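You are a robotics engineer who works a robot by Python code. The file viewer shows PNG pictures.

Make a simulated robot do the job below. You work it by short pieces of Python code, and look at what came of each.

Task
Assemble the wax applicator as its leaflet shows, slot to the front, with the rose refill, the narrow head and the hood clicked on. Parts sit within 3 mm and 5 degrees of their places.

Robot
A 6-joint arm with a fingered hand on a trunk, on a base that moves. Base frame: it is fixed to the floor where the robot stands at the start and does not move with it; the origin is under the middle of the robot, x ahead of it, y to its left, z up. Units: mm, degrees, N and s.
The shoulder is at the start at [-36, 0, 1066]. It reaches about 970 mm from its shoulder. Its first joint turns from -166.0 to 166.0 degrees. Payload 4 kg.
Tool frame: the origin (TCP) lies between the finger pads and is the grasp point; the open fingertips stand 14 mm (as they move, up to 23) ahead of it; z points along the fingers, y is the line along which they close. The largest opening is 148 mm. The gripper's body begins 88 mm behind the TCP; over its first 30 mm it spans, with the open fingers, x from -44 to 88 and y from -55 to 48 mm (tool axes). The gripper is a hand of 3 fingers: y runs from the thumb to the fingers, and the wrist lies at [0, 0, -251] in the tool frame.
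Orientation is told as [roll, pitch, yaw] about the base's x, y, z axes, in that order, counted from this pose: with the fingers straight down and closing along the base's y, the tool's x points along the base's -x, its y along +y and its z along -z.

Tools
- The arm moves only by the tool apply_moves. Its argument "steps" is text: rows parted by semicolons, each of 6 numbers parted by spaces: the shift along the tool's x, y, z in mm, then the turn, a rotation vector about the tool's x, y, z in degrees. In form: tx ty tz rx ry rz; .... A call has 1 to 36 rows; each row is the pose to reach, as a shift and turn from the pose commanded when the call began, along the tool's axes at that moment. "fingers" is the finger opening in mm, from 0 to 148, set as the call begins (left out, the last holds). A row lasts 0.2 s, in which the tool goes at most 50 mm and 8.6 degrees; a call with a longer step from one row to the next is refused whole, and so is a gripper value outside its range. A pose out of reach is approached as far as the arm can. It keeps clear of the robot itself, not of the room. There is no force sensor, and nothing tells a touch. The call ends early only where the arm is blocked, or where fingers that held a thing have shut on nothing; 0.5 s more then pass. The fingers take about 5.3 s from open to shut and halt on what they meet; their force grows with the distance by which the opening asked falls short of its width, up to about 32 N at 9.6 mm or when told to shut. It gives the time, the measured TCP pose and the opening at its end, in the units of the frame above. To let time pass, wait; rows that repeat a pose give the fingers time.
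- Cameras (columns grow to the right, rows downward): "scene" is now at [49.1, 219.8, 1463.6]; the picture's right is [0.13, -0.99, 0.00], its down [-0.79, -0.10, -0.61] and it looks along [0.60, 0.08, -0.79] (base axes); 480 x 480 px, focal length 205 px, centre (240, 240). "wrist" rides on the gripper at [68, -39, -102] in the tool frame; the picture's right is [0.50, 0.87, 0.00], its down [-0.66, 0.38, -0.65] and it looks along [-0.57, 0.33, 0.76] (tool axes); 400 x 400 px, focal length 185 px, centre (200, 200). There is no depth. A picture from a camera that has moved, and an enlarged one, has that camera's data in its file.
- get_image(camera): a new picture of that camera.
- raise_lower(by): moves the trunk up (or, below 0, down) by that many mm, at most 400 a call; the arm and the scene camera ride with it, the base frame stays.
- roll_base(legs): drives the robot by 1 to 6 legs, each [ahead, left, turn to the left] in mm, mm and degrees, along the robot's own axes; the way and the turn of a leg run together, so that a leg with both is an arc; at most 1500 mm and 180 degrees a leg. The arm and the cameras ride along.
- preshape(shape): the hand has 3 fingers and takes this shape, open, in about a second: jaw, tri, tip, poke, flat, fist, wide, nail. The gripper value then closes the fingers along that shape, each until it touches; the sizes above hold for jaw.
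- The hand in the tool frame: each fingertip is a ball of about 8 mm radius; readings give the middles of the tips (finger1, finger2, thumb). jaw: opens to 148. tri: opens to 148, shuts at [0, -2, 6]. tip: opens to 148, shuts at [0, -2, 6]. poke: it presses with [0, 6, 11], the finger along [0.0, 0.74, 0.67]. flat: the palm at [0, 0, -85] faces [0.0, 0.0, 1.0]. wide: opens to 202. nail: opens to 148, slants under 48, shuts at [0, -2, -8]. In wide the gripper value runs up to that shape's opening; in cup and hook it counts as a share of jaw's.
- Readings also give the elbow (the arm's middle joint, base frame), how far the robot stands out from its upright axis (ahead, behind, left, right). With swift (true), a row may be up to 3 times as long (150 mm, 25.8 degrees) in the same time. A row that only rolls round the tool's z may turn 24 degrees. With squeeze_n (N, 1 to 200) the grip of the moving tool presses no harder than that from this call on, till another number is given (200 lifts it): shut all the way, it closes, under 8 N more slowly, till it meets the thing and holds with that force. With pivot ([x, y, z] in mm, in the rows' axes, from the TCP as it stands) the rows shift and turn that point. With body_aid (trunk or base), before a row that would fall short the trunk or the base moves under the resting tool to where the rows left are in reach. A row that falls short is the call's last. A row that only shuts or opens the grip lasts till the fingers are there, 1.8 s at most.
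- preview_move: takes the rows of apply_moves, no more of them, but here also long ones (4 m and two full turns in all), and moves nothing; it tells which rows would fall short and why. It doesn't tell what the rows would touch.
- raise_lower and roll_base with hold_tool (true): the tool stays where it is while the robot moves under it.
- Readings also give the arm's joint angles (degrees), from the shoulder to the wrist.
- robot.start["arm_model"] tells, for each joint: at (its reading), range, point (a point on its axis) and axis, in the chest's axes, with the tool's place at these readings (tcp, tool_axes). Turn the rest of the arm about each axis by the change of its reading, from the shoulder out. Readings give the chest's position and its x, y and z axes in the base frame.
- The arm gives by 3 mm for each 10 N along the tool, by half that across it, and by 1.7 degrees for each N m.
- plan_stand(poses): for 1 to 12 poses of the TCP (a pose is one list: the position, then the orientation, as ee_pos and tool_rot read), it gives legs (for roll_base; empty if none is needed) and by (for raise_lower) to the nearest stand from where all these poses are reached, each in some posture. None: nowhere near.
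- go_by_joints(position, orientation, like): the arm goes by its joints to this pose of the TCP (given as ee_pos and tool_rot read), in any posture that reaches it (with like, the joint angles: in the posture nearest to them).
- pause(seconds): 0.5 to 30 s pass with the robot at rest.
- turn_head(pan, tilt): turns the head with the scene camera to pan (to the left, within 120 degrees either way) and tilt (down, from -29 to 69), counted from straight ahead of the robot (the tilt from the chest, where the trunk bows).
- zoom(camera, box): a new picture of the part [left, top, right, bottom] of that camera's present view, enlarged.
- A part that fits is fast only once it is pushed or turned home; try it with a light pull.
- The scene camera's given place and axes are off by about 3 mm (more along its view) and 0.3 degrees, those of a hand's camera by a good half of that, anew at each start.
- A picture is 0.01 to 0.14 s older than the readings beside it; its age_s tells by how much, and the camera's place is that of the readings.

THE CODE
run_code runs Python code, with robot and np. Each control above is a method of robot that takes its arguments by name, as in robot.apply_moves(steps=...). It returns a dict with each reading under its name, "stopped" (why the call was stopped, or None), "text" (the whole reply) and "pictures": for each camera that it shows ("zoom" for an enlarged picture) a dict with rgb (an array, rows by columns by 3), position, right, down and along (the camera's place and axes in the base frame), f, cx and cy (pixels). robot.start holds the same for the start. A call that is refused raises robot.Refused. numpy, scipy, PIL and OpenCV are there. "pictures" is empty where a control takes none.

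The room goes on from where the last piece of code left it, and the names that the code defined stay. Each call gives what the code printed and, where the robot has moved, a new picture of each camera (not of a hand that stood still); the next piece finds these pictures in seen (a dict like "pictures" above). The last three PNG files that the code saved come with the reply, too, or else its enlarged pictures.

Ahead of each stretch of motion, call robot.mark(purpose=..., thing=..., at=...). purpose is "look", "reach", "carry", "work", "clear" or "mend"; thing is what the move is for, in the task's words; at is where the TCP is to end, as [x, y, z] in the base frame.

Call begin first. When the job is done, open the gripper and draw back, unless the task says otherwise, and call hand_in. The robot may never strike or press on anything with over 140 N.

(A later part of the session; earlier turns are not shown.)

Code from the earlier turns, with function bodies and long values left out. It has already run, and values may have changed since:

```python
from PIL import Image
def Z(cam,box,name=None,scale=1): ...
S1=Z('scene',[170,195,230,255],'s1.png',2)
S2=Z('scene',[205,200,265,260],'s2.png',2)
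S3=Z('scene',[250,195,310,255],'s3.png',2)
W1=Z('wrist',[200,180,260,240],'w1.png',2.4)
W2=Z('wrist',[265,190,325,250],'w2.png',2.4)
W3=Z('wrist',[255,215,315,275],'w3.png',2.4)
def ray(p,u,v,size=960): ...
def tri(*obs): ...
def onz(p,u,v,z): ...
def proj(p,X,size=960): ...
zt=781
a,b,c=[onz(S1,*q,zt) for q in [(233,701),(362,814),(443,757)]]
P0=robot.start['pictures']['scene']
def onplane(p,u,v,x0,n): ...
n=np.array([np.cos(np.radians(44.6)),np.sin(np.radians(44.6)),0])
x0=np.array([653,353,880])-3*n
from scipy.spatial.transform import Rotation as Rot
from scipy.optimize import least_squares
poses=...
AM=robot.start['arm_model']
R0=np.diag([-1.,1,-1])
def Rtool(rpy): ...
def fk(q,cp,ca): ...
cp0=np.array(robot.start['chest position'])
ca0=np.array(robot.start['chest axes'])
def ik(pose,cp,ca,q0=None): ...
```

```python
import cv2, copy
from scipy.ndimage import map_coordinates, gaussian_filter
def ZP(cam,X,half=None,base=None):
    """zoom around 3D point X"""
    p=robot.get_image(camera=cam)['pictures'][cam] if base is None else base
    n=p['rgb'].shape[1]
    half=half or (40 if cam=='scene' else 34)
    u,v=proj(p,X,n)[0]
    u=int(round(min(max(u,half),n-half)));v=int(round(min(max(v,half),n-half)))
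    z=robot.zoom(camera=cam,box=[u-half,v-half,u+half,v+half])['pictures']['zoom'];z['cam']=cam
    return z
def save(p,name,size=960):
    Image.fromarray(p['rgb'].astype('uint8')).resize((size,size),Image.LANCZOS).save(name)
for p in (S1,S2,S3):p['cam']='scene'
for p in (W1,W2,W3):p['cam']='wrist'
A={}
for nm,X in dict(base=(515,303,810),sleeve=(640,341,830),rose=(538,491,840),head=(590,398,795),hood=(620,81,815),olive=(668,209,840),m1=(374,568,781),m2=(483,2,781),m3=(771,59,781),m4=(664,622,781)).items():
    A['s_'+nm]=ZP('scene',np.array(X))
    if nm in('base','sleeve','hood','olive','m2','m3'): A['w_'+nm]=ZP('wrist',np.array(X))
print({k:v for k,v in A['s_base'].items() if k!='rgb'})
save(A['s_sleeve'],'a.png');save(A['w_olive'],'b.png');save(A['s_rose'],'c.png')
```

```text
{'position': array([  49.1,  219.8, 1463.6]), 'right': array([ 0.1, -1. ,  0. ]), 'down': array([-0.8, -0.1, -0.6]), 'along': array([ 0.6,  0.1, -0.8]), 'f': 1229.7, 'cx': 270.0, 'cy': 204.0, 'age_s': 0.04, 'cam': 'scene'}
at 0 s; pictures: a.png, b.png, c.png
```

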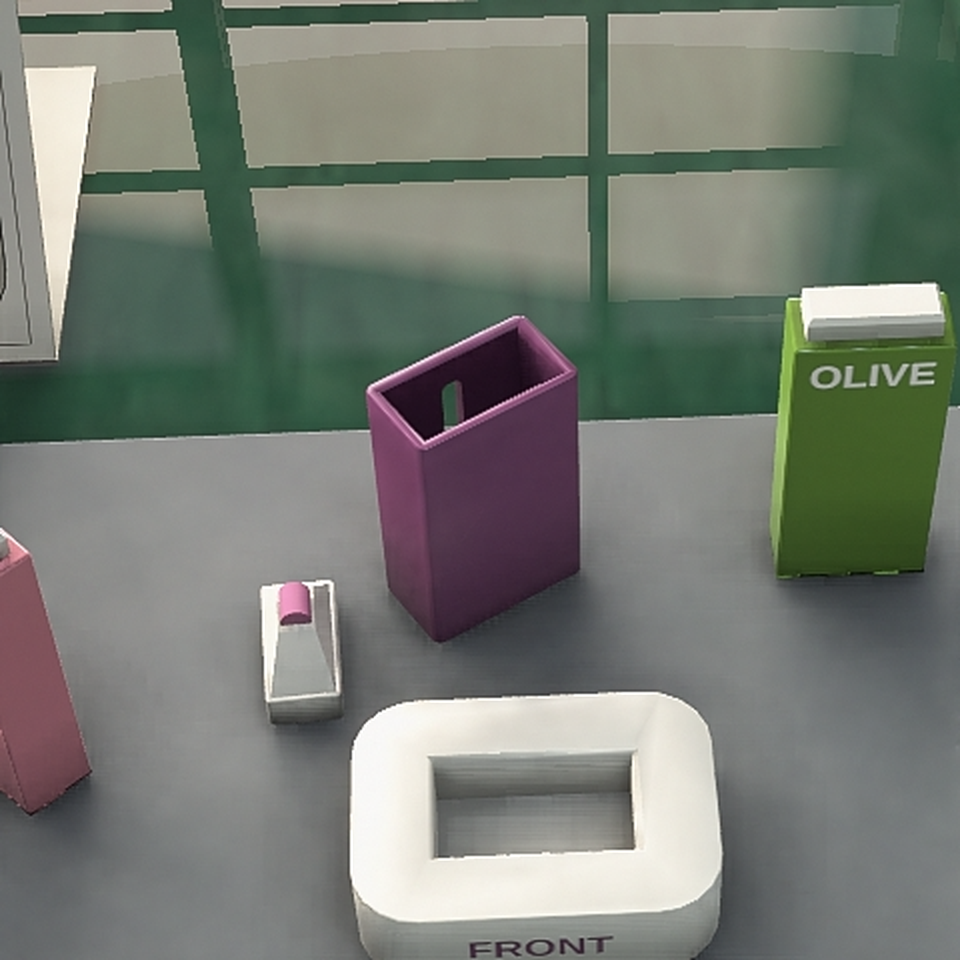

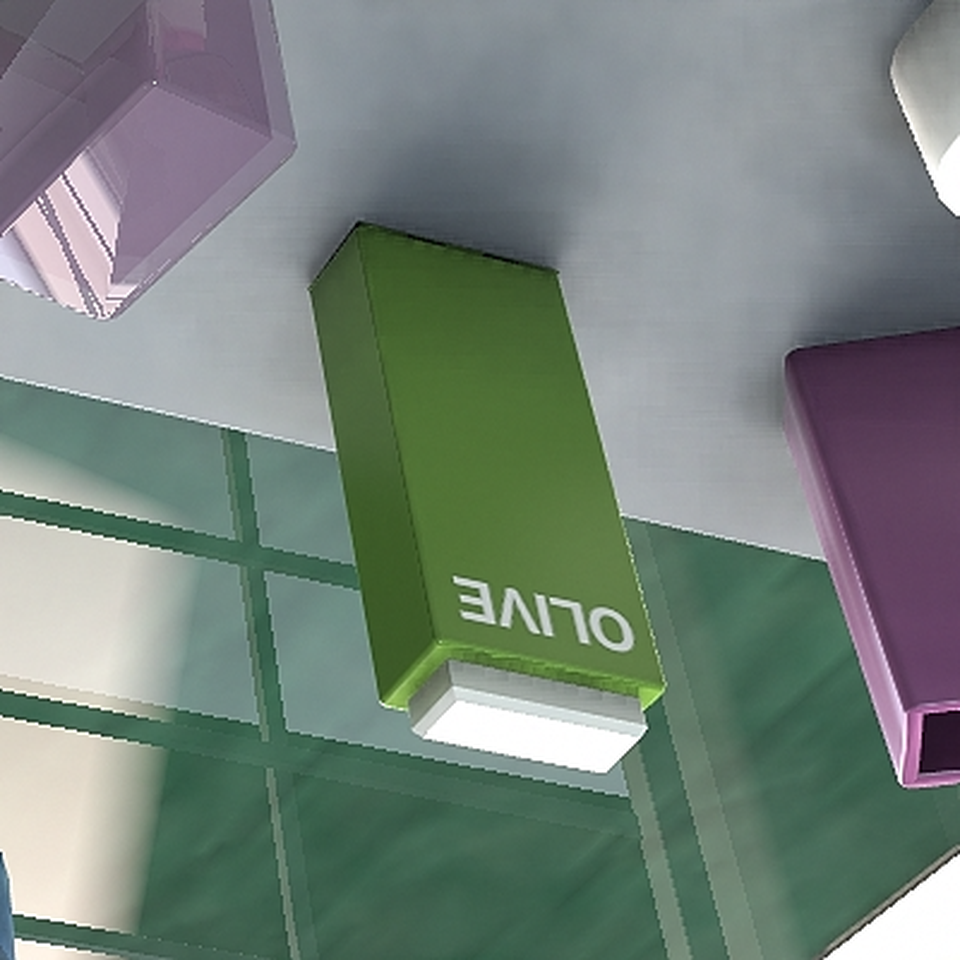

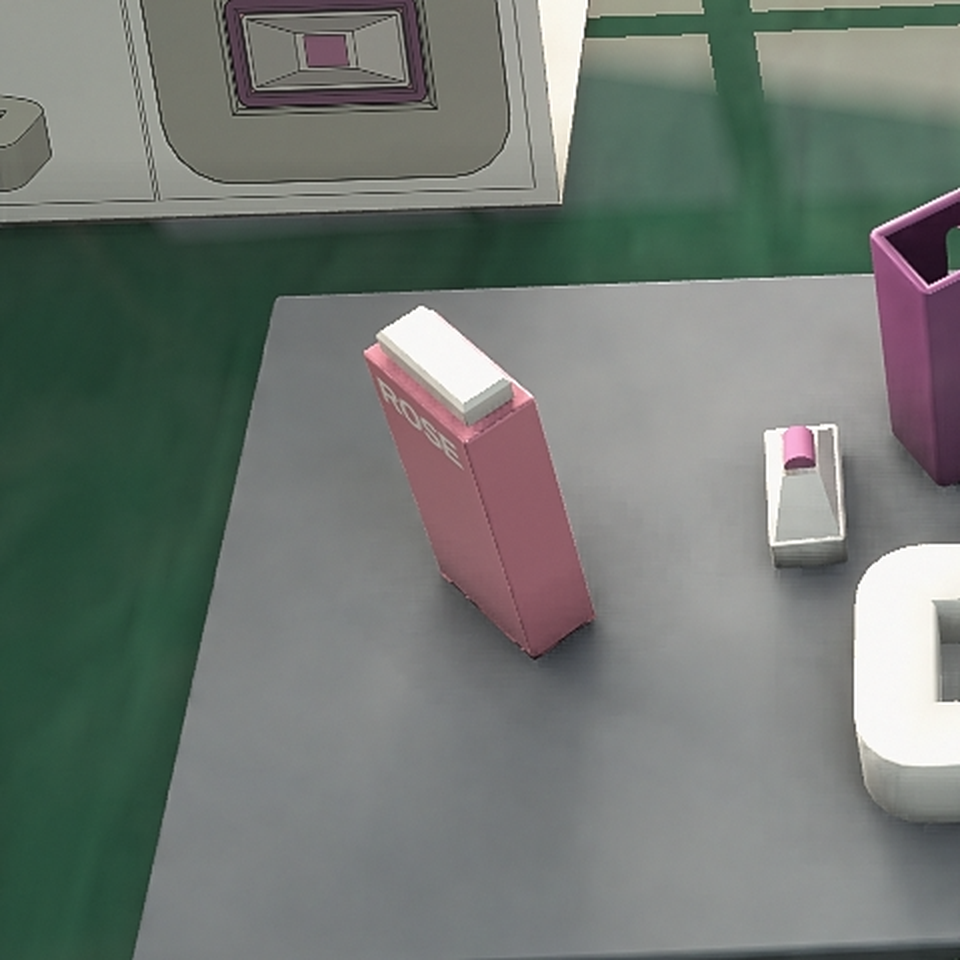

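```python
robot.mark(purpose='reach',thing='sleeve with the slot',at=[467,26,1089])
r=robot.roll_base(legs=[[90,150,0]])
print(r['text'])
```

```text
clock: 1.8
ee_pos: [467.9, 30.1, 1088.3]
tool_rot: [-0.1, 0.1, 0.1]
opening: 147.8
shape: jaw
fingertips: [[70.1, 40.3, 5.5], [-70.7, 41.7, 6.3], [0.4, -82.0, 6.3]]
joint angles: [19.1, -0.4, 0.0, 102.4, 3.4, 68.7, -110.0]
elbow: [150.5, 140.5, 1430.6]
trunk travel left (down, up): [-219.0, 98.0]
robot x, y, heading: [91.7, 153.2, 0.2]
stands out: [462.0, 303.0, 336.0, 260.0]
chest position: [25.4, 152.6, 1071.2]
chest axes: [[0.985, 0.0014, -0.1726], [-0.0016, 1.0, -0.0009], [0.1726, 0.0012, 0.985]]
head pan, tilt: [7.5, 52.6]
at 2 s; pictures: scene, wrist
```

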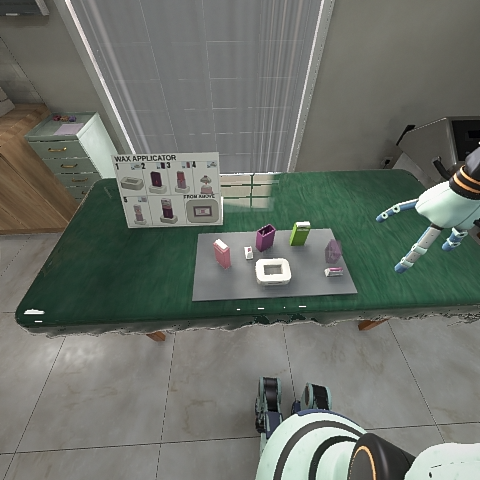

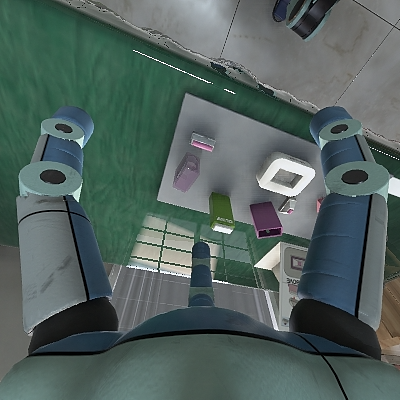

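```python
rB=r
B={}
for nm,X in dict(base=(515,303,810),sleeve=(640,341,830),rose=(538,491,840),head=(590,398,795),hood=(620,81,815),olive=(668,209,840),m1=(374,568,781),m2=(483,2,781),m3=(771,59,781),m4=(664,622,781)).items():
    B['s_'+nm]=ZP('scene',np.array(X),base=seen['scene'])
    if nm in('base','sleeve','hood','olive','m2','m3','head'): B['w_'+nm]=ZP('wrist',np.array(X),base=seen['wrist'])

# parameters
P=dict(zt=781.,
 sl_x=640,sl_y=341,sl_a=-45.4,sl_L=64,sl_T=36,sl_H=100,sl_r=2,
 ol_x=668.5,ol_y=209,ol_a=100,ro_x=537.6,ro_y=491,ro_a=54.4,rf_L=54,rf_T=26,rf_H=113,
 ho_x=620,ho_y=81,ho_a=-2,ho_L=64,ho_T=36,ho_H=72,ho_r=2,
 po_x=515.6,po_y=302.7,po_a=100.6,po_L=69,po_T=41,po_H=33,
 ma_x=573,ma_y=313,ma_a=100.8,ma_L=575,ma_T=294)
for c in 'sw':
    for k in ('tx','ty','tz','rx','ry','rz'):P[c+'_'+k]=0.
def camfix(p,P):
    c=p['cam'][0]
    M=np.stack([p['right'],p['down'],p['along']],1)
    U,_,Vt=np.linalg.svd(M);M=U@Vt
    o=p['position']+M@[P[c+'_tx'],P[c+'_ty'],P[c+'_tz']]
    M=M@Rot.from_rotvec(np.radians([P[c+'_rx'],P[c+'_ry'],P[c+'_rz']])).as_matrix()
    q=dict(p);q.update(position=o,right=M[:,0],down=M[:,1],along=M[:,2]);return q
def pose(P,n):
    R=Rot.from_rotvec(np.radians([P.get(n+'_rx',0),P.get(n+'_ry',0),0])).as_matrix()@Rot.from_euler('z',P[n+'_a'],degrees=True).as_matrix()
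    return R,np.array([P[n+'_x'],P[n+'_y'],P.get(n+'_z',P['zt'])])
SG=np.array([[sx,sy,sz] for sx in(-1,1) for sy in(-1,1) for sz in(-1,1)])
ED=[(i,j) for i in range(8) for j in range(i+1,8) if np.abs(SG[i]-SG[j]).sum()==2]
DIM=dict(sl='sl',ol='rf',ro='rf',ho='ho',po='po',ma='ma')
def verts(P,n):
    d=DIM[n];R,t=pose(P,n);r=P.get(d+'_r',0)
    H=P.get(d+'_H',0);z0=P.get(d+'_z0',0)
    h=np.array([P[d+'_L']/2-r,P[d+'_T']/2-r,(H-z0)/2-r])
    return (SG*h+[0,0,(H+z0)/2])@R.T+t,r,R
def edges(P,n,q,mode='sil'):
    V,r,R=verts(P,n);out=[]
    for i,j in ED:
        ax=[k for k in range(3) if SG[i][k]==SG[j][k]]
        vis=[(R[:,k]*SG[i][k])@(q['position']-V[i])>r for k in ax]
        top=SG[i][2]==1 and SG[j][2]==1;bot=SG[i][2]==-1 and SG[j][2]==-1
        if mode=='top':
            if top:out.append((i,j))
        elif mode=='all':
            if any(vis):out.append((i,j))
        elif vis[0]!=vis[1]:
            if mode=='silnb' and bot: continue
            if mode=='silv' and (bot or top): continue
            if mode=='silnt' and top: continue
            out.append((i,j))
    return out
def pr(q,X):
    d=np.atleast_2d(X)-q['position'];z=d@q['along']
    return np.stack([q['cx']+q['f']*(d@q['right'])/z,q['cy']+q['f']*(d@q['down'])/z],-1)
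def seg(q,V,r,i,j):
    n=np.cross(V[j]-V[i],V[i]-q['position']);n/=np.linalg.norm(n)
    if n@(V[i]-V.mean(0))<0:n=-n
    return pr(q,np.array([V[i]+r*n,V[j]+r*n]))
def measure(p,P,n,mode,rng=4,thr=4,mask=None):
    q=camfix(p,P);V,r,R=verts(P,n)
    if 'g' not in p:p['g']=gaussian_filter(p['rgb'].astype(float),(0.8,0.8,0))
    N=p['g'].shape[0];out=[]
    for i,j in edges(P,n,q,mode):
        a,b=seg(q,V,r,i,j);L=np.linalg.norm(b-a)
        if L<12:continue
        t=(b-a)/L;nn=np.array([-t[1],t[0]])
        pts=a+np.outer(np.arange(max(3,.06*L) if L<400 else 8,L-(max(3,.06*L) if L<400 else 8),3),t)
        pts=pts[(pts>rng+2).all(1)&(pts<N-rng-2).all(1)]
        if mask is not None and len(pts): pts=pts[mask(pts*960/N)]
        if len(pts)<4:continue
        s=np.arange(-rng-1,rng+1.01,.25)
        G=pts[:,None]+s[None,:,None]*nn
        I=np.stack([map_coordinates(p['g'][...,c],[G[...,1]-.5,G[...,0]-.5],order=3,mode='nearest') for c in range(3)],-1)
        D=np.linalg.norm(I[:,4:]-I[:,:-4],axis=2);ss=s[2:-2]
        k=(D*np.exp(-(ss/rng)**2/2)).argmax(1)
        # climb to local max
        for _ in range(4):
            kk=np.clip(k[:,None]+[-1,0,1],0,len(ss)-1);k=kk[np.arange(len(k)),np.take_along_axis(D,kk,1).argmax(1)]
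        ok=(D[np.arange(len(k)),k]>thr)&(k>0)&(k<len(ss)-1)
        if ok.sum()<4:continue
        out.append((p,n,i,j,(pts+ss[k][:,None]*nn)[ok]))
    return out
def resid(obs,P,each=False):
    res=[];qc={};vc={}
    for p,n,i,j,pts in obs:
        if id(p) not in qc:qc[id(p)]=camfix(p,P)
        if n not in vc:vc[n]=verts(P,n)
        a,b=seg(qc[id(p)],vc[n][0],vc[n][1],i,j);t=(b-a)/np.linalg.norm(b-a)
        res.append((pts-a)@[-t[1],t[0]])
    return res if each else np.concatenate(res)
PRI={'s_tx':3,'s_ty':3,'s_tz':5,'s_rx':.3,'s_ry':.3,'s_rz':.3,'w_tx':1.7,'w_ty':1.7,'w_tz':2.5,'w_rx':.17,'w_ry':.17,'w_rz':.17}
def fit(jobs,P,free,rngs=(5,3,2),pri={},verbose=True):
    P=dict(P)
    for rng in rngs:
        obs=[]
        for jb in jobs: obs+=measure(jb[0],P,jb[1],jb[2],rng,mask=jb[3] if len(jb)>3 else None)
        def f(x):
            Q=dict(P);Q.update(zip(free,x))
            e=resid(obs,Q);e=np.sign(e)*np.sqrt(np.log1p((e/.5)**2))*.25
            return np.r_[e,[Q[k]/PRI[k] for k in free if k in PRI],[(Q[k]-m)/s for k,(m,s) in pri.items()]]
        s=least_squares(f,[P[k] for k in free],x_scale='jac',max_nfev=25,diff_step=None)
        P.update(zip(free,s.x))
    e=resid(obs,P)
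    sd=np.sqrt(np.diag(np.linalg.pinv(s.jac.T@s.jac)))
    if verbose:
        print('n',len(e),'med',np.median(np.abs(e)).round(2))
        print(', '.join(f'{k}={P[k]:.2f}±{d:.2f}' for k,d in zip(free,sd)))
    return P,obs
def overlay(p,P,items,name=None,obs=None,size=960):
    im=np.array(Image.fromarray(p['rgb'].astype('uint8')).resize((size,size),Image.LANCZOS));s=size/p['rgb'].shape[0]
    q=camfix(p,P)
    for n,mode in items:
        V,r,R=verts(P,n)
        for i,j in edges(P,n,q,mode):
            a,b=seg(q,V,r,i,j)*s-.5
            cv2.line(im,tuple((a*16).astype(int).tolist()),tuple((b*16).astype(int).tolist()),(255,255,0),1,cv2.LINE_AA,4)
    if obs:
        for o in obs:
            if o[0] is p:
                for x in o[4]*s: cv2.circle(im,tuple(x.astype(int).tolist()),1,(255,0,0),-1)
    if name:Image.fromarray(im).save(name)
    return im
jobs=[]
for D in (A,B):
    for k,p in D.items():
        nm=k[2:]
        if nm=='base':jobs.append((p,'po','top'))
        if nm=='sleeve':jobs.append((p,'sl','sil'))
        if nm=='hood':jobs.append((p,'ho','sil'))
        if nm=='olive':jobs.append((p,'ol','silv'))
        if nm=='rose':jobs.append((p,'ro','silv'))
        if nm[0]=='m':jobs.append((p,'ma','top'))
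import time;t0=time.time()
P['rf_H']=113
free=[k for k in P if k not in('rf_H',)]
jobs0=[j for j in jobs if j[1]!='ma']
P1,obs=fit(jobs0,P,[k for k in free if not k.startswith('ma')]);print(time.time()-t0)
def sheet(js,P,name,obs=None):
    ims=[overlay(j[0],P,[(j[1],j[2])],obs=obs,size=640) for j in js]
    while len(ims)%2:ims.append(ims[0]*0)
    Image.fromarray(np.vstack([np.hstack(ims[i:i+2]) for i in range(0,len(ims),2)])).save(name)
sheet(jobs0[9:13],P1,'a.png',obs);sheet(jobs0[13:17],P1,'b.png',obs)
```

```text
n 2030 med 0.24
zt=774.85±2.15, sl_x=641.45±1.87, sl_y=341.23±1.62, sl_a=-47.24±0.53, sl_L=64.16±0.47, sl_T=34.56±0.99, sl_H=101.99±0.71, sl_r=1.17±1.28, ol_x=670.97±1.87, ol_y=209.83±1.62, ol_a=99.28±1.26, ro_x=540.96±2.25, ro_y=492.24±1.65, ro_a=54.34±0.99, rf_L=55.20±0.49, rf_T=23.99±0.86, ho_x=621.48±1.88, ho_y=80.84±1.64, ho_a=-1.99±0.23, ho_L=65.08±0.76, ho_T=37.85±0.48, ho_H=76.13±0.66, ho_r=5.49±1.09, po_x=517.73±1.87, po_y=303.44±1.60, po_a=100.25±0.27, po_L=67.58±0.29, po_T=40.84±0.18, po_H=35.02±0.57, s_tx=1.45±1.93, s_ty=0.38±1.97, s_tz=2.33±2.29, s_rx=-0.04±0.12, s_ry=-0.11±0.10, s_rz=0.17±0.05, w_tx=0.45±1.54, w_ty=0.24±1.54, w_tz=-0.47±2.23, w_rx=0.27±0.08, w_ry=-0.18±0.06, w_rz=0.09±0.05
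10.02778434753418
at 2 s; pictures: a.png, b.png
```

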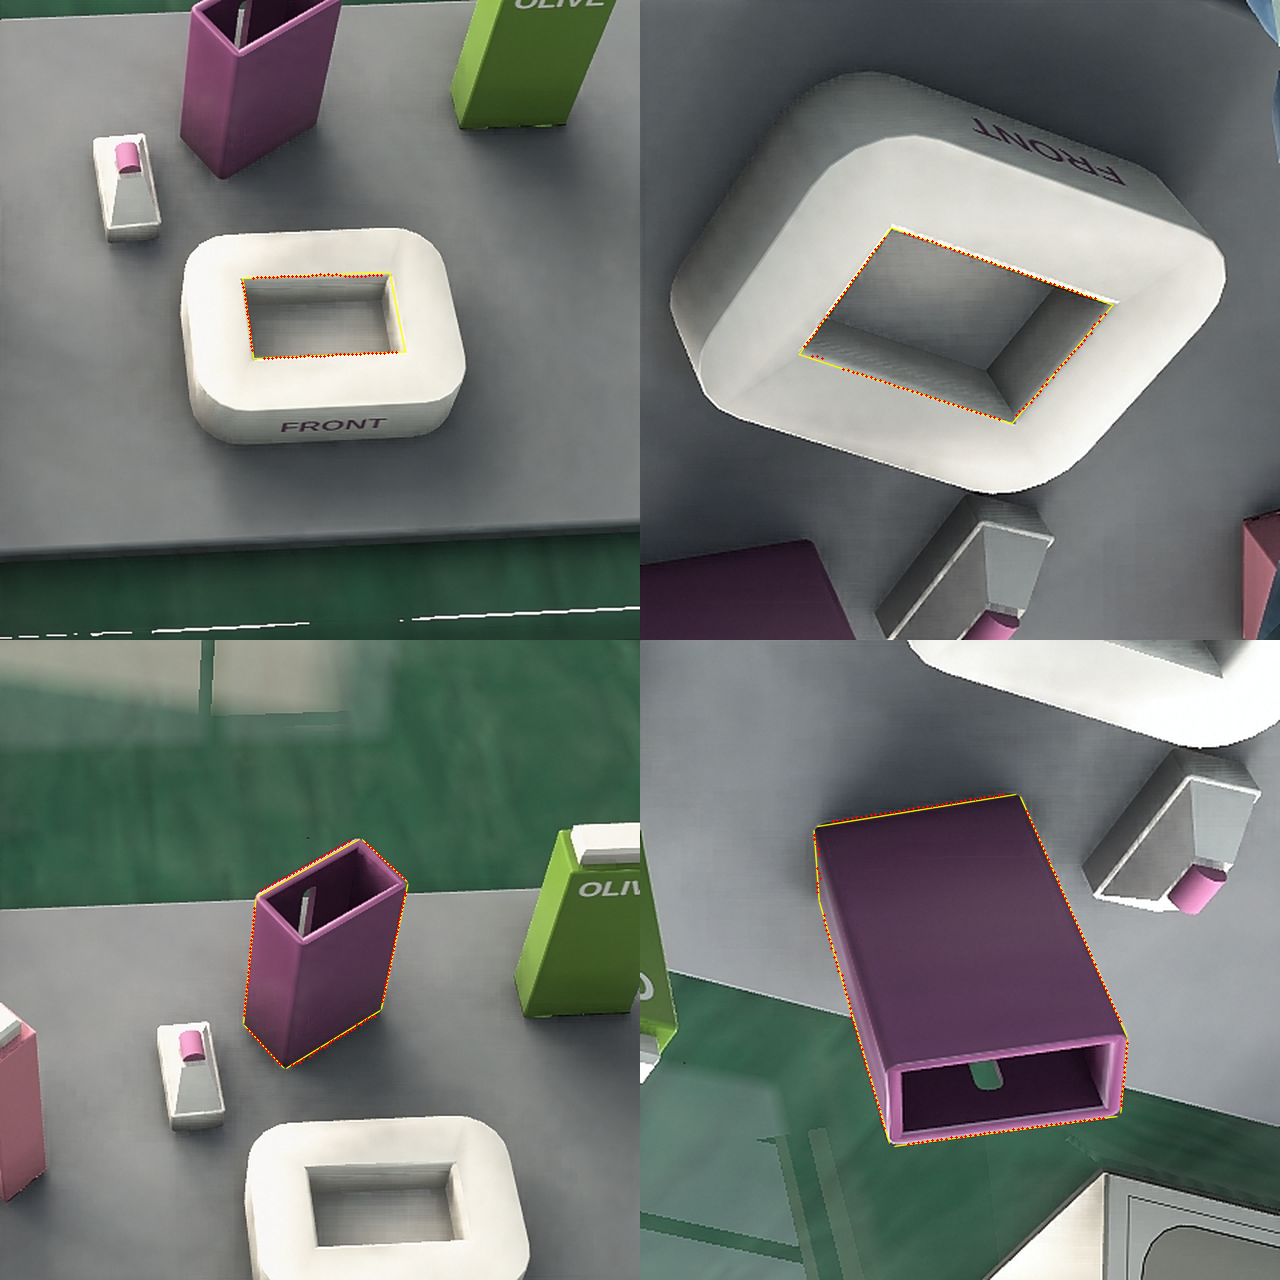

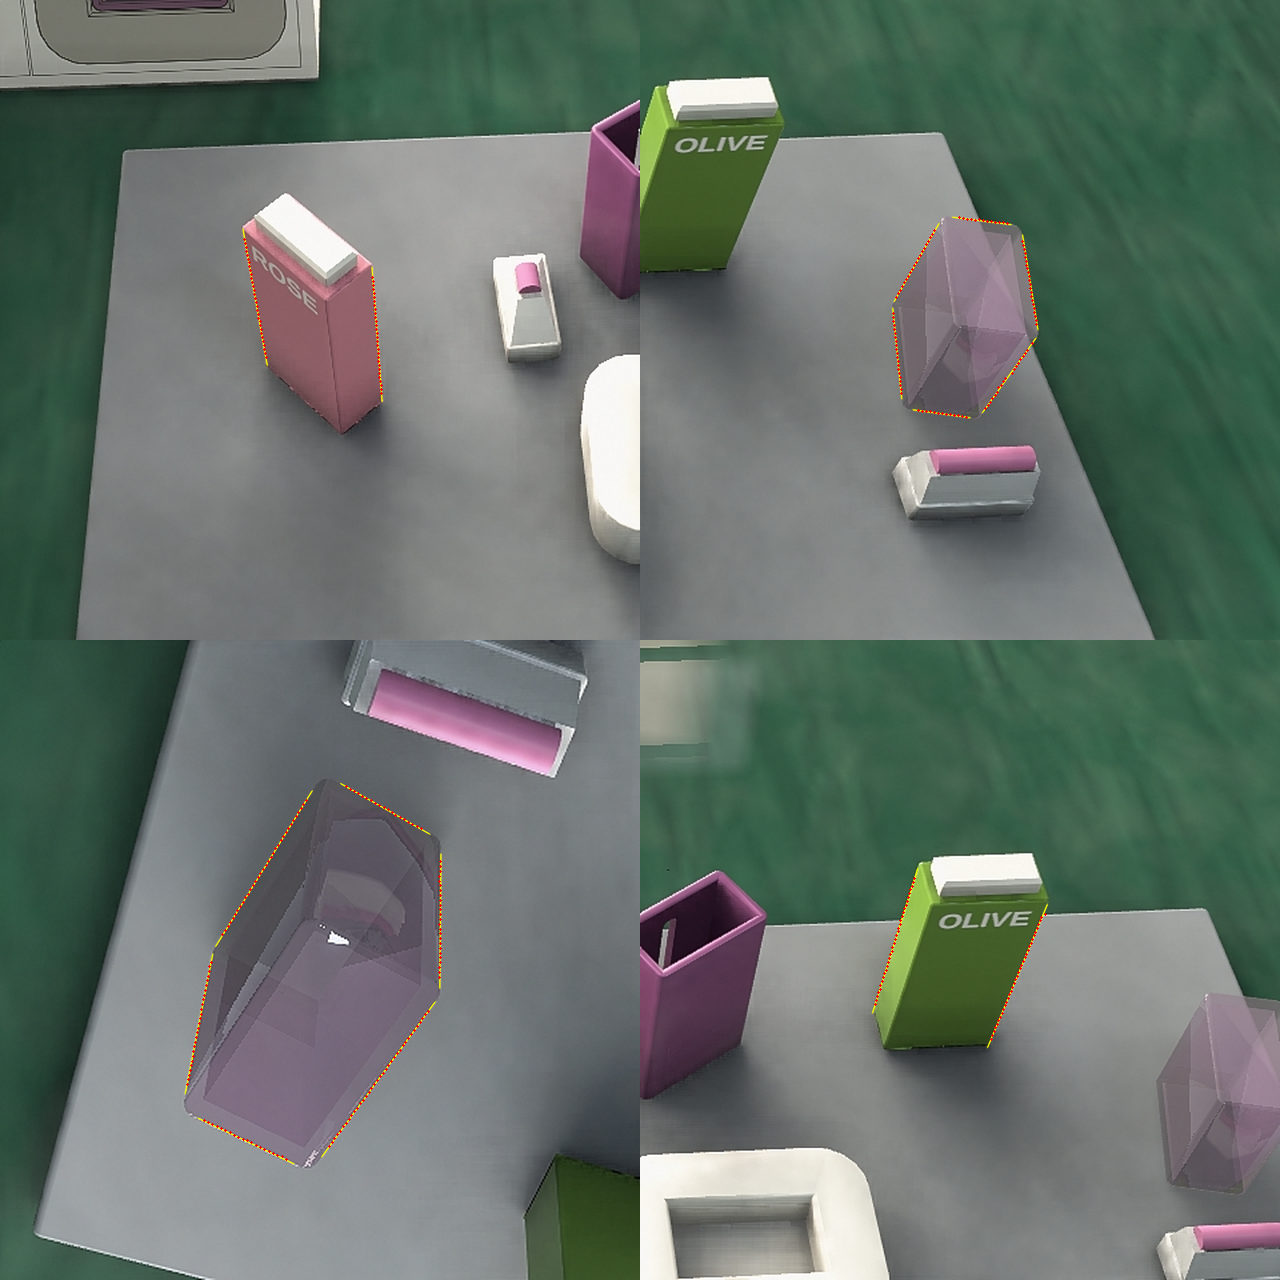

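```python
from scipy.interpolate import splprep, splev
from scipy.spatial.transform import Slerp
cmd=dict(p=np.array(rB['ee_pos'],float),R=Rtool(rB['tool_rot']))
LOG=[]
def rows_for(ps,Rs):
    out=[]
    for p,R in zip(ps,Rs):
        t=cmd['R'].T@(p-cmd['p']);rv=np.degrees(Rot.from_matrix(cmd['R'].T@R).as_rotvec())
        out.append(' '.join(f'{v:.3f}' for v in np.r_[t,rv]))
    return '; '.join(out)
def bez(ctrl,s):
    c=np.array(ctrl,float)[None].repeat(len(s),0);s=np.array(s)[:,None,None]
    while c.shape[1]>1:c=c[:,:-1]*(1-s)+c[:,1:]*s
    return c[:,0]
def prof(n,ramp=.25):
    t=(np.arange(n)+.5)/n;v=np.minimum(1,np.minimum(t,1-t)/ramp);return np.cumsum(v)/v.sum()
def path(way,rad=40):
    pts=[cmd['p']]+[np.array(w,float) for w in way];out=[pts[0]]
    for i in range(1,len(pts)-1):
        a,b,c=pts[i-1:i+2];la,lc=np.linalg.norm(a-b),np.linalg.norm(c-b)
        ra=min(rad,la*(.9 if i==1 else .5));rc=min(rad*1.5,lc*(.9 if i==len(pts)-2 else .5))
        out+=list(bez([b+(a-b)/la*ra,b,b+(c-b)/lc*rc],np.linspace(0,1,20)))
    out.append(pts[-1]);return np.array(out)
def plan(way,R1=None,n=None,v=32,w=7.8,rad=40,rot=(0,1)):
    R1=cmd['R'] if R1 is None else (Rtool(R1) if np.ndim(R1)==1 else R1)
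    c=path(way,rad);L=np.r_[0,np.cumsum(np.linalg.norm(np.diff(c,axis=0),axis=1))]
    rv=Rot.from_matrix(R1@cmd['R'].T).as_rotvec()
    for m in ([n] if n else range(2,37)):
        s=prof(m);ps=np.stack([np.interp(s*L[-1],L,c[:,k]) for k in range(3)],1)
        i0=int(round(rot[0]*m));i1=max(i0+1,int(round(rot[1]*m)))
        u=np.r_[np.zeros(i0),prof(i1-i0,.18),np.ones(m-i1)]
        dp=np.linalg.norm(np.diff(np.vstack([cmd['p'],ps]),axis=0),axis=1).max();da=np.diff(np.r_[0,u]).max()*np.degrees(np.linalg.norm(rv))
        if dp<=v and da<=w:break
    return ps,[Rot.from_rotvec(rv*x).as_matrix()@cmd['R'] for x in u]
def run(ps,Rs,**kw):
    global r
    r=robot.apply_moves(steps=rows_for(ps,Rs),**kw)
    cmd['p']=np.array(ps[-1]);cmd['R']=Rs[-1]
    LOG.append((cmd['p'].copy(),cmd['R'].copy(),{k:v for k,v in r.items() if k!='pictures'}))
    print(len(ps),'rows; stopped',r['stopped'],'t',r['clock'],'cmd',cmd['p'].round(2).tolist(),Rot.from_matrix(cmd['R']@R0).as_euler('xyz',degrees=True).round(2).tolist(),'\n  meas',r['ee_pos'],r['tool_rot'],'open',r['opening'],r['fingertips'],'q',r['joint angles'])
    return r
def go(way,R1=None,n=None,v=32,w=7.8,rad=40,rot=(0,1),**kw):
    return run(*plan(way,R1,n,v,w,rad,rot),**kw)
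ps,Rs=plan([[634,348,985],[634,348,920]],[0,0,-136],rad=70,w=8.2)
print(robot.preview_move(steps=rows_for(ps,Rs))['text'])
robot.mark(purpose='reach',thing='sleeve with the slot',at=[634,348,920])
r=run(ps,Rs,fingers=68)
```

```text
every row is in reach
fingertips at the last pose, as now bent (base frame): [[714.0, 367.0, 915.0], [612.0, 268.0, 915.0], [577.0, 406.0, 915.0]]
21 rows; stopped None t 6.4 cmd [634.0, 348.0, 920.0] [0.0, 0.0, -136.0] 
  meas [634.2, 346.4, 921.7] [-0.1, -0.2, -136.0] open 67.1 [[36.3, 21.1, 6.5], [-35.6, 21.6, 6.4], [0.7, -41.5, 5.5]] q [-19.2, 35.5, 0.0, 73.9, -3.7, 61.5, 66.8]
at 6 s; pictures: scene, wrist
```

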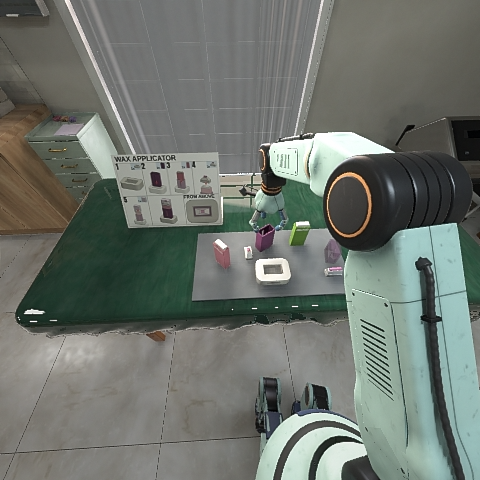

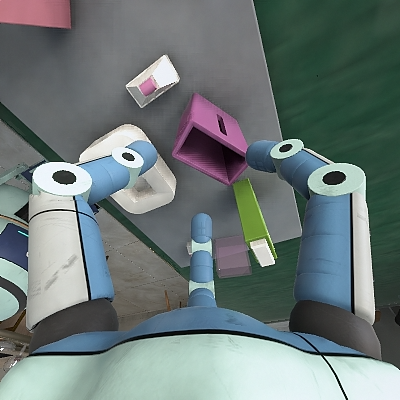

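```python
def ZB(cam,box):
    z=robot.zoom(camera=cam,box=box)['pictures']['zoom'];z['cam']=cam;return z
rC=r
C={}
C['w_sleeve']=ZB('wrist',[160,88,260,188])
C['w_head']=ZP('wrist',np.array([591,398,790]),base=seen['wrist'])
C['w_olive']=ZB('wrist',[205,175,305,275])
C['w_hood']=ZP('wrist',np.array([621,81,815]),base=seen['wrist'])
C['s_sleeve']=ZP('scene',np.array([640,341,880]),base=seen['scene'])
C['w_all']=ZB('wrist',[110,100,290,280])
print(C['w_sleeve']['position'],seen['wrist']['position'],C['s_sleeve']['position'],B['s_sleeve']['position'])
overlay(C['w_sleeve'],P1,[('sl','sil')],'a.png')
sheet([(C['w_olive'],'ol','sil'),(C['w_hood'],'ho','sil'),(C['w_head'],'sl','sil'),(C['w_all'],'po','top')],P1,'b.png')
im=overlay(C['s_sleeve'],P1,[('sl','sil')])
def tips(r): return np.array(r['ee_pos'])+np.array(r['fingertips'])@Rtool(r['tool_rot']).T
def drawtips(im,p,P,r):
    q=camfix(p,P);s=im.shape[0]/p['rgb'].shape[0]
    for X in tips(r):
        u=pr(q,X)[0]*s;cv2.circle(im,tuple(u.astype(int).tolist()),int(8*q['f']*s/((X-q['position'])@q['along'])),(255,0,0),1,cv2.LINE_AA)
    return im
Image.fromarray(drawtips(im,C['s_sleeve'],P1,r)).save('c.png')
```

```text
[ 655.3  421.8 1025.4] [ 655.3  421.8 1025.4] [ 138.4  372.5 1463.6] [ 140.4  374.4 1463.3]
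at 6 s; pictures: a.png, b.png, c.png
```

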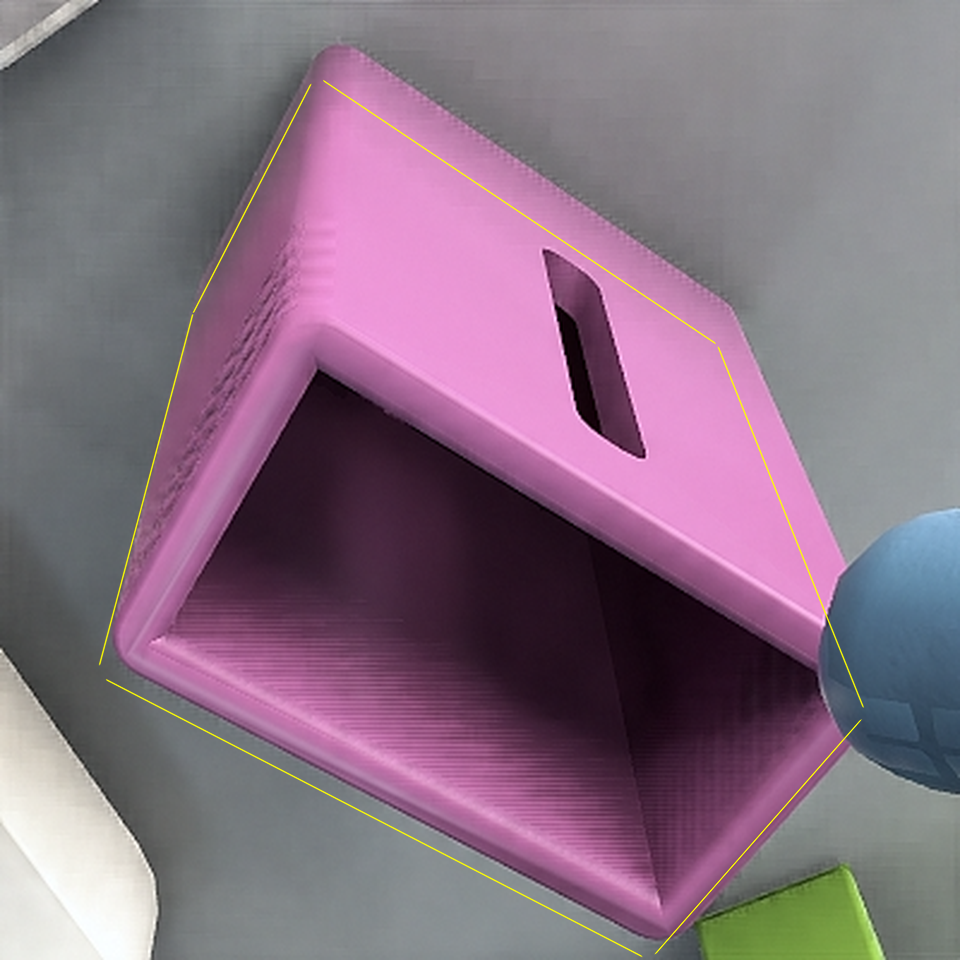

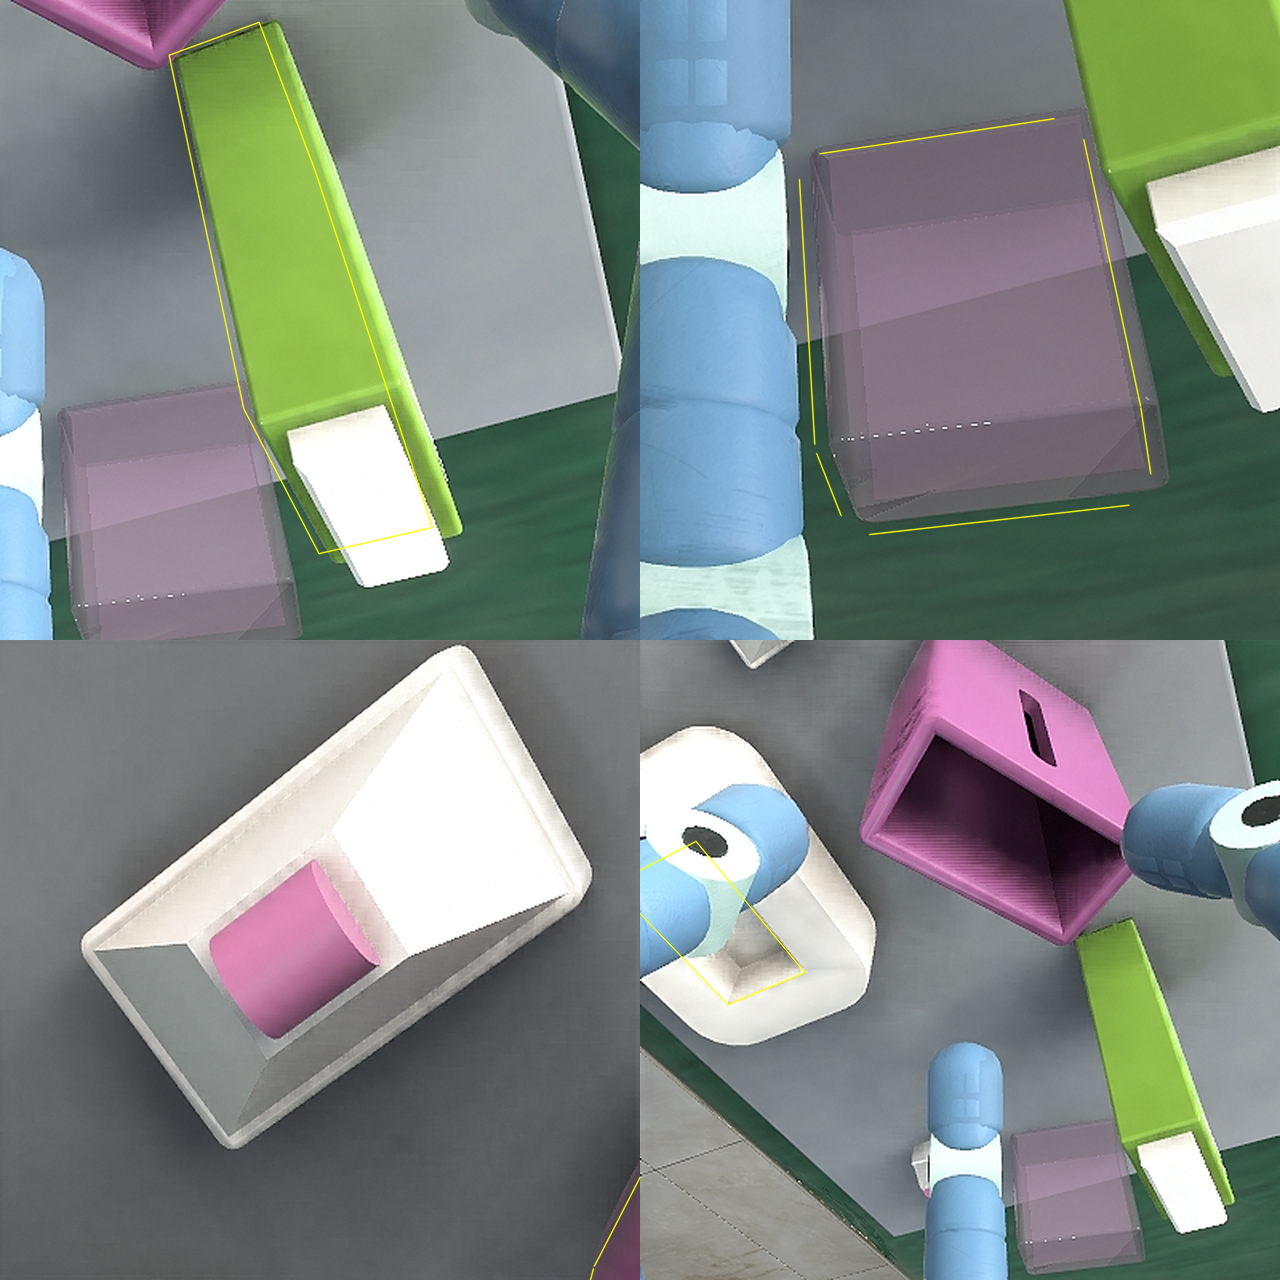

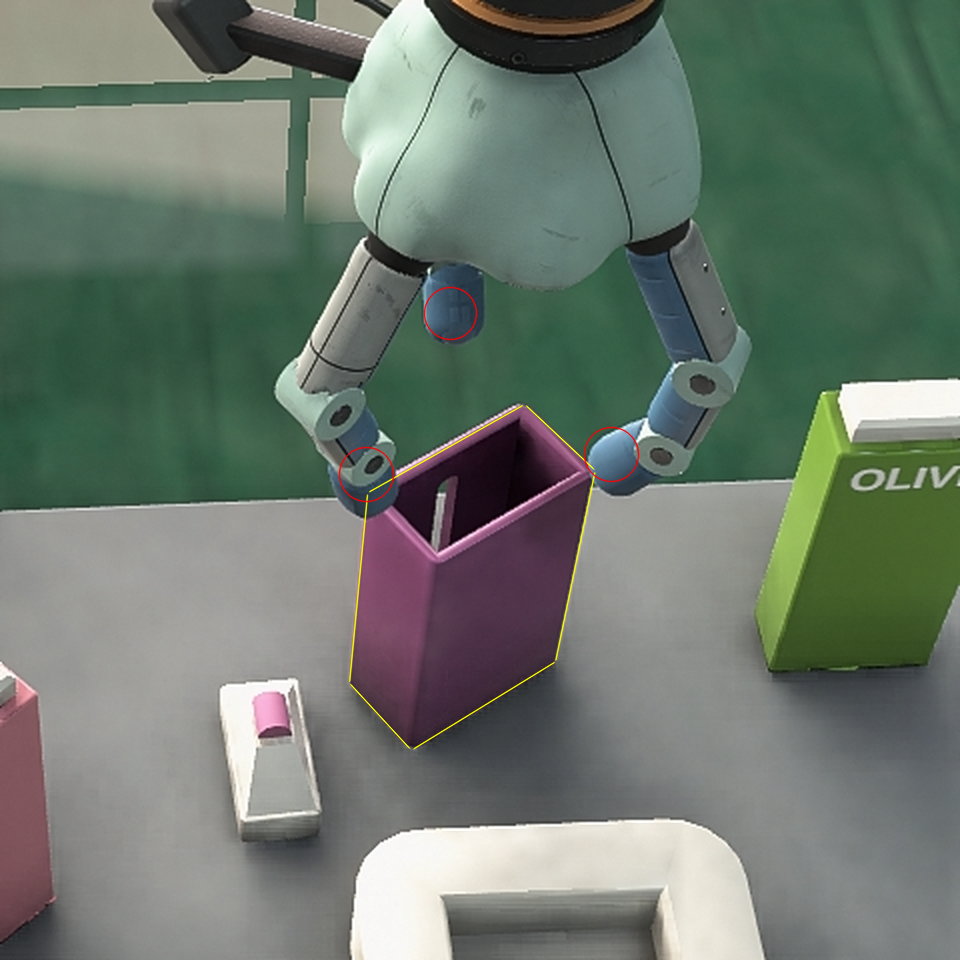

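```python
def tag(D,t):
    for k,p in D.items():p['shot']=t+p['cam'][0]
tag(A,'A');tag(B,'B');tag(C,'C')
K6=('tx','ty','tz','rx','ry','rz')
def rv2m(v):
    return cv2.Rodrigues(np.radians(np.array(v,float)))[0]
def camfix(p,P):
    c=p['cam'][0];s=p.get('shot','-')
    if 'M' not in p:
        U,_,Vt=np.linalg.svd(np.stack([p['right'],p['down'],p['along']],1));p['M']=U@Vt
    M=p['M'];e=[P[c+'_'+k]+P.get(s+'_'+k,0) for k in K6]
    o=p['position']+M@e[:3];M=M@rv2m(e[3:])
    if s[0]=='A':
        Q=rv2m([0,0,P.get('A_a',0)]);o=Q@o+[P.get('A_x',0),P.get('A_y',0),0];M=Q@M
    return dict(position=o,right=M[:,0],down=M[:,1],along=M[:,2],f=p['f'],cx=p['cx'],cy=p['cy'],rgb=p['rgb'])
def pose(P,n):
    R=rv2m([P.get(n+'_rx',0),P.get(n+'_ry',0),0])@rv2m([0,0,P[n+'_a']])
    return R,np.array([P[n+'_x'],P[n+'_y'],P.get(n+'_z',P['zt'])])
rs=np.random.RandomState(0)
def toline(o,P):
    p,n,i,j,pts=o;best=None
    V,rr,_=verts(P,n);a,b=seg(camfix(p,P),V,rr,i,j);t0=(b-a)/np.linalg.norm(b-a)
    for _ in range(60):
        a,b=pts[rs.choice(len(pts),2,replace=False)];t=(b-a)/np.linalg.norm(b-a)
        if abs(t@t0)<np.cos(np.radians(5)):continue
        m=np.abs((pts-a)@[-t[1],t[0]])<.5
        if best is None or m.sum()>best.sum():best=m
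    if best is None or best.sum()<max(5,.4*len(pts)):return None
    x=pts[best];c=x.mean(0);t=np.linalg.svd(x-c)[2][0];sd=((x-c)@t).std()
    return (p,n,i,j,np.array([c-sd*t,c+sd*t]))
PRI.update(A_x=2,A_y=2,A_a=.2)
def shots(*ss):
    out=[]
    for s in ss:
        for k in K6: PRI[s+'_'+k]=.2 if k[0]=='t' else .04;out.append(s+'_'+k)
    return out
def fit(jobs,P,free,rngs=(5,3),pri={},verbose=True,fixed=[]):
    P=dict(P)
    for k in free:P.setdefault(k,0.)
    for rng in rngs:
        obs=[]
        for jb in jobs: obs+=measure(jb[0],P,jb[1],jb[2],rng,thr=3,mask=jb[3] if len(jb)>3 else None)
        obs=[x for x in (toline(o,P) for o in obs) if x]+list(fixed)
        x0=np.array([P[k] for k in free]);sc=max(.6,rng/5)
        def f(x):
            Q=dict(P);Q.update(zip(free,x+x0))
            e=resid(obs,Q);e=np.sign(e)*np.sqrt(np.log1p((e/sc)**2))*sc/.3
            return np.r_[e,[Q[k]/PRI[k] for k in free if k in PRI],[(Q[k]-m)/s for k,(m,s) in pri.items()]]
        s=least_squares(f,x0*0,x_scale='jac',max_nfev=30,method='lm' if len(f(x0*0))>=len(x0) and False else 'trf')
        P.update(zip(free,s.x+x0))
    e=resid(obs,P)
    sd=np.sqrt(np.diag(np.linalg.pinv(s.jac.T@s.jac)))
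    if verbose:
        print('n',len(e),'med',np.median(np.abs(e)).round(2),'n>1px',(np.abs(e)>1).sum())
        print(', '.join(f'{k}={P[k]:.2f}±{d:.2f}' for k,d in zip(free,sd) if not(k[0].isupper() and k[-3]=='_' and k[-2] in 'tr')))
    return P,obs
Q=dict(P1);Q.update(sl_x=642.5,sl_y=345,sl_a=-46,sl_r=2,sl_T=36,ol_x=674,ol_y=211,ho_x=625,ho_y=83,ho_r=2,ho_T=36,ho_L=64,ho_H=73,rf_T=26,rf_L=54)
msk=lambda u:~((u[:,0]>810)&(u[:,1]>500)&(u[:,1]<760))
Qa,o1=fit([(C['w_sleeve'],'sl','sil',msk)],Q,['sl_x','sl_y','sl_a','sl_H'],(14,6,4))
Qb,o2=fit([(C['w_olive'],'ol','silv')],Q,['ol_x','rf_T'],(8,4))
Qc,o3=fit([(C['w_hood'],'ho','sil')],Q,['ho_x','ho_y','ho_H'],(10,5))
Image.fromarray(np.hstack([overlay(C['w_sleeve'],Qa,[('sl','sil')],obs=o1,size=640),overlay(C['w_olive'],Qb,[('ol','sil')],obs=o2,size=640),overlay(C['w_hood'],Qc,[('ho','sil')],obs=o3,size=640)])).save('a.png')
old=[x for x in (toline(o,P1) for o in obs) if x]
CAM=[c+'_'+k for c in 'sw' for k in K6]
fr=[k for k in free if not k.startswith('ma')]+['A_x','A_y','A_a']+shots('As','Aw','Bs','Bw','Cw')
t0=time.time()
P2,obs2=fit([],Q,fr,(20,3),fixed=old+o1+o2+o3,pri=dict(sl_r=(2,.5),ho_r=(2,.5)));print(time.time()-t0)
```

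```text
n 12 med 0.33 n>1px 1
sl_x=644.19±0.04, sl_y=344.97±0.07, sl_a=-47.69±0.13, sl_H=105.93±0.12
n 4 med 0.26 n>1px 0
ol_x=674.37±0.06, rf_T=28.13±0.11
n 12 med 0.41 n>1px 4
ho_x=625.45±0.05, ho_y=79.26±0.13, ho_H=71.99±0.10
n 178 med 0.16 n>1px 12
zt=778.52±1.93, sl_x=643.10±0.49, sl_y=342.61±0.52, sl_a=-47.46±0.17, sl_L=64.29±0.22, sl_T=36.06±0.23, sl_H=103.46±0.32, sl_r=3.26±0.33, ol_x=673.02±0.31, ol_y=211.75±0.31, ol_a=101.86±0.51, ro_x=542.77±1.10, ro_y=492.21±0.90, ro_a=52.84±0.60, rf_L=53.94±0.24, rf_T=25.35±0.46, ho_x=624.45±0.30, ho_y=83.42±0.24, ho_a=-1.74±0.16, ho_L=64.31±0.19, ho_T=36.89±0.16, ho_H=74.13±0.28, ho_r=3.70±0.26, po_x=520.21±0.45, po_y=304.72±0.49, po_a=100.46±0.20, po_L=67.54±0.21, po_T=40.84±0.14, po_H=35.13±0.25, s_tx=1.25±1.42, s_ty=0.05±1.59, s_tz=5.92±2.10, s_rx=0.20±0.09, s_ry=-0.13±0.10, s_rz=0.15±0.11, w_tx=-0.57±0.66, w_ty=1.43±1.27, w_tz=1.08±1.50, w_rx=-0.09±0.04, w_ry=0.02±0.09, w_rz=0.07±0.10, A_x=0.63±0.55, A_y=0.80±0.62, A_a=-0.02±0.05
10.955329656600952
at 6 s; pictures: a.png
```

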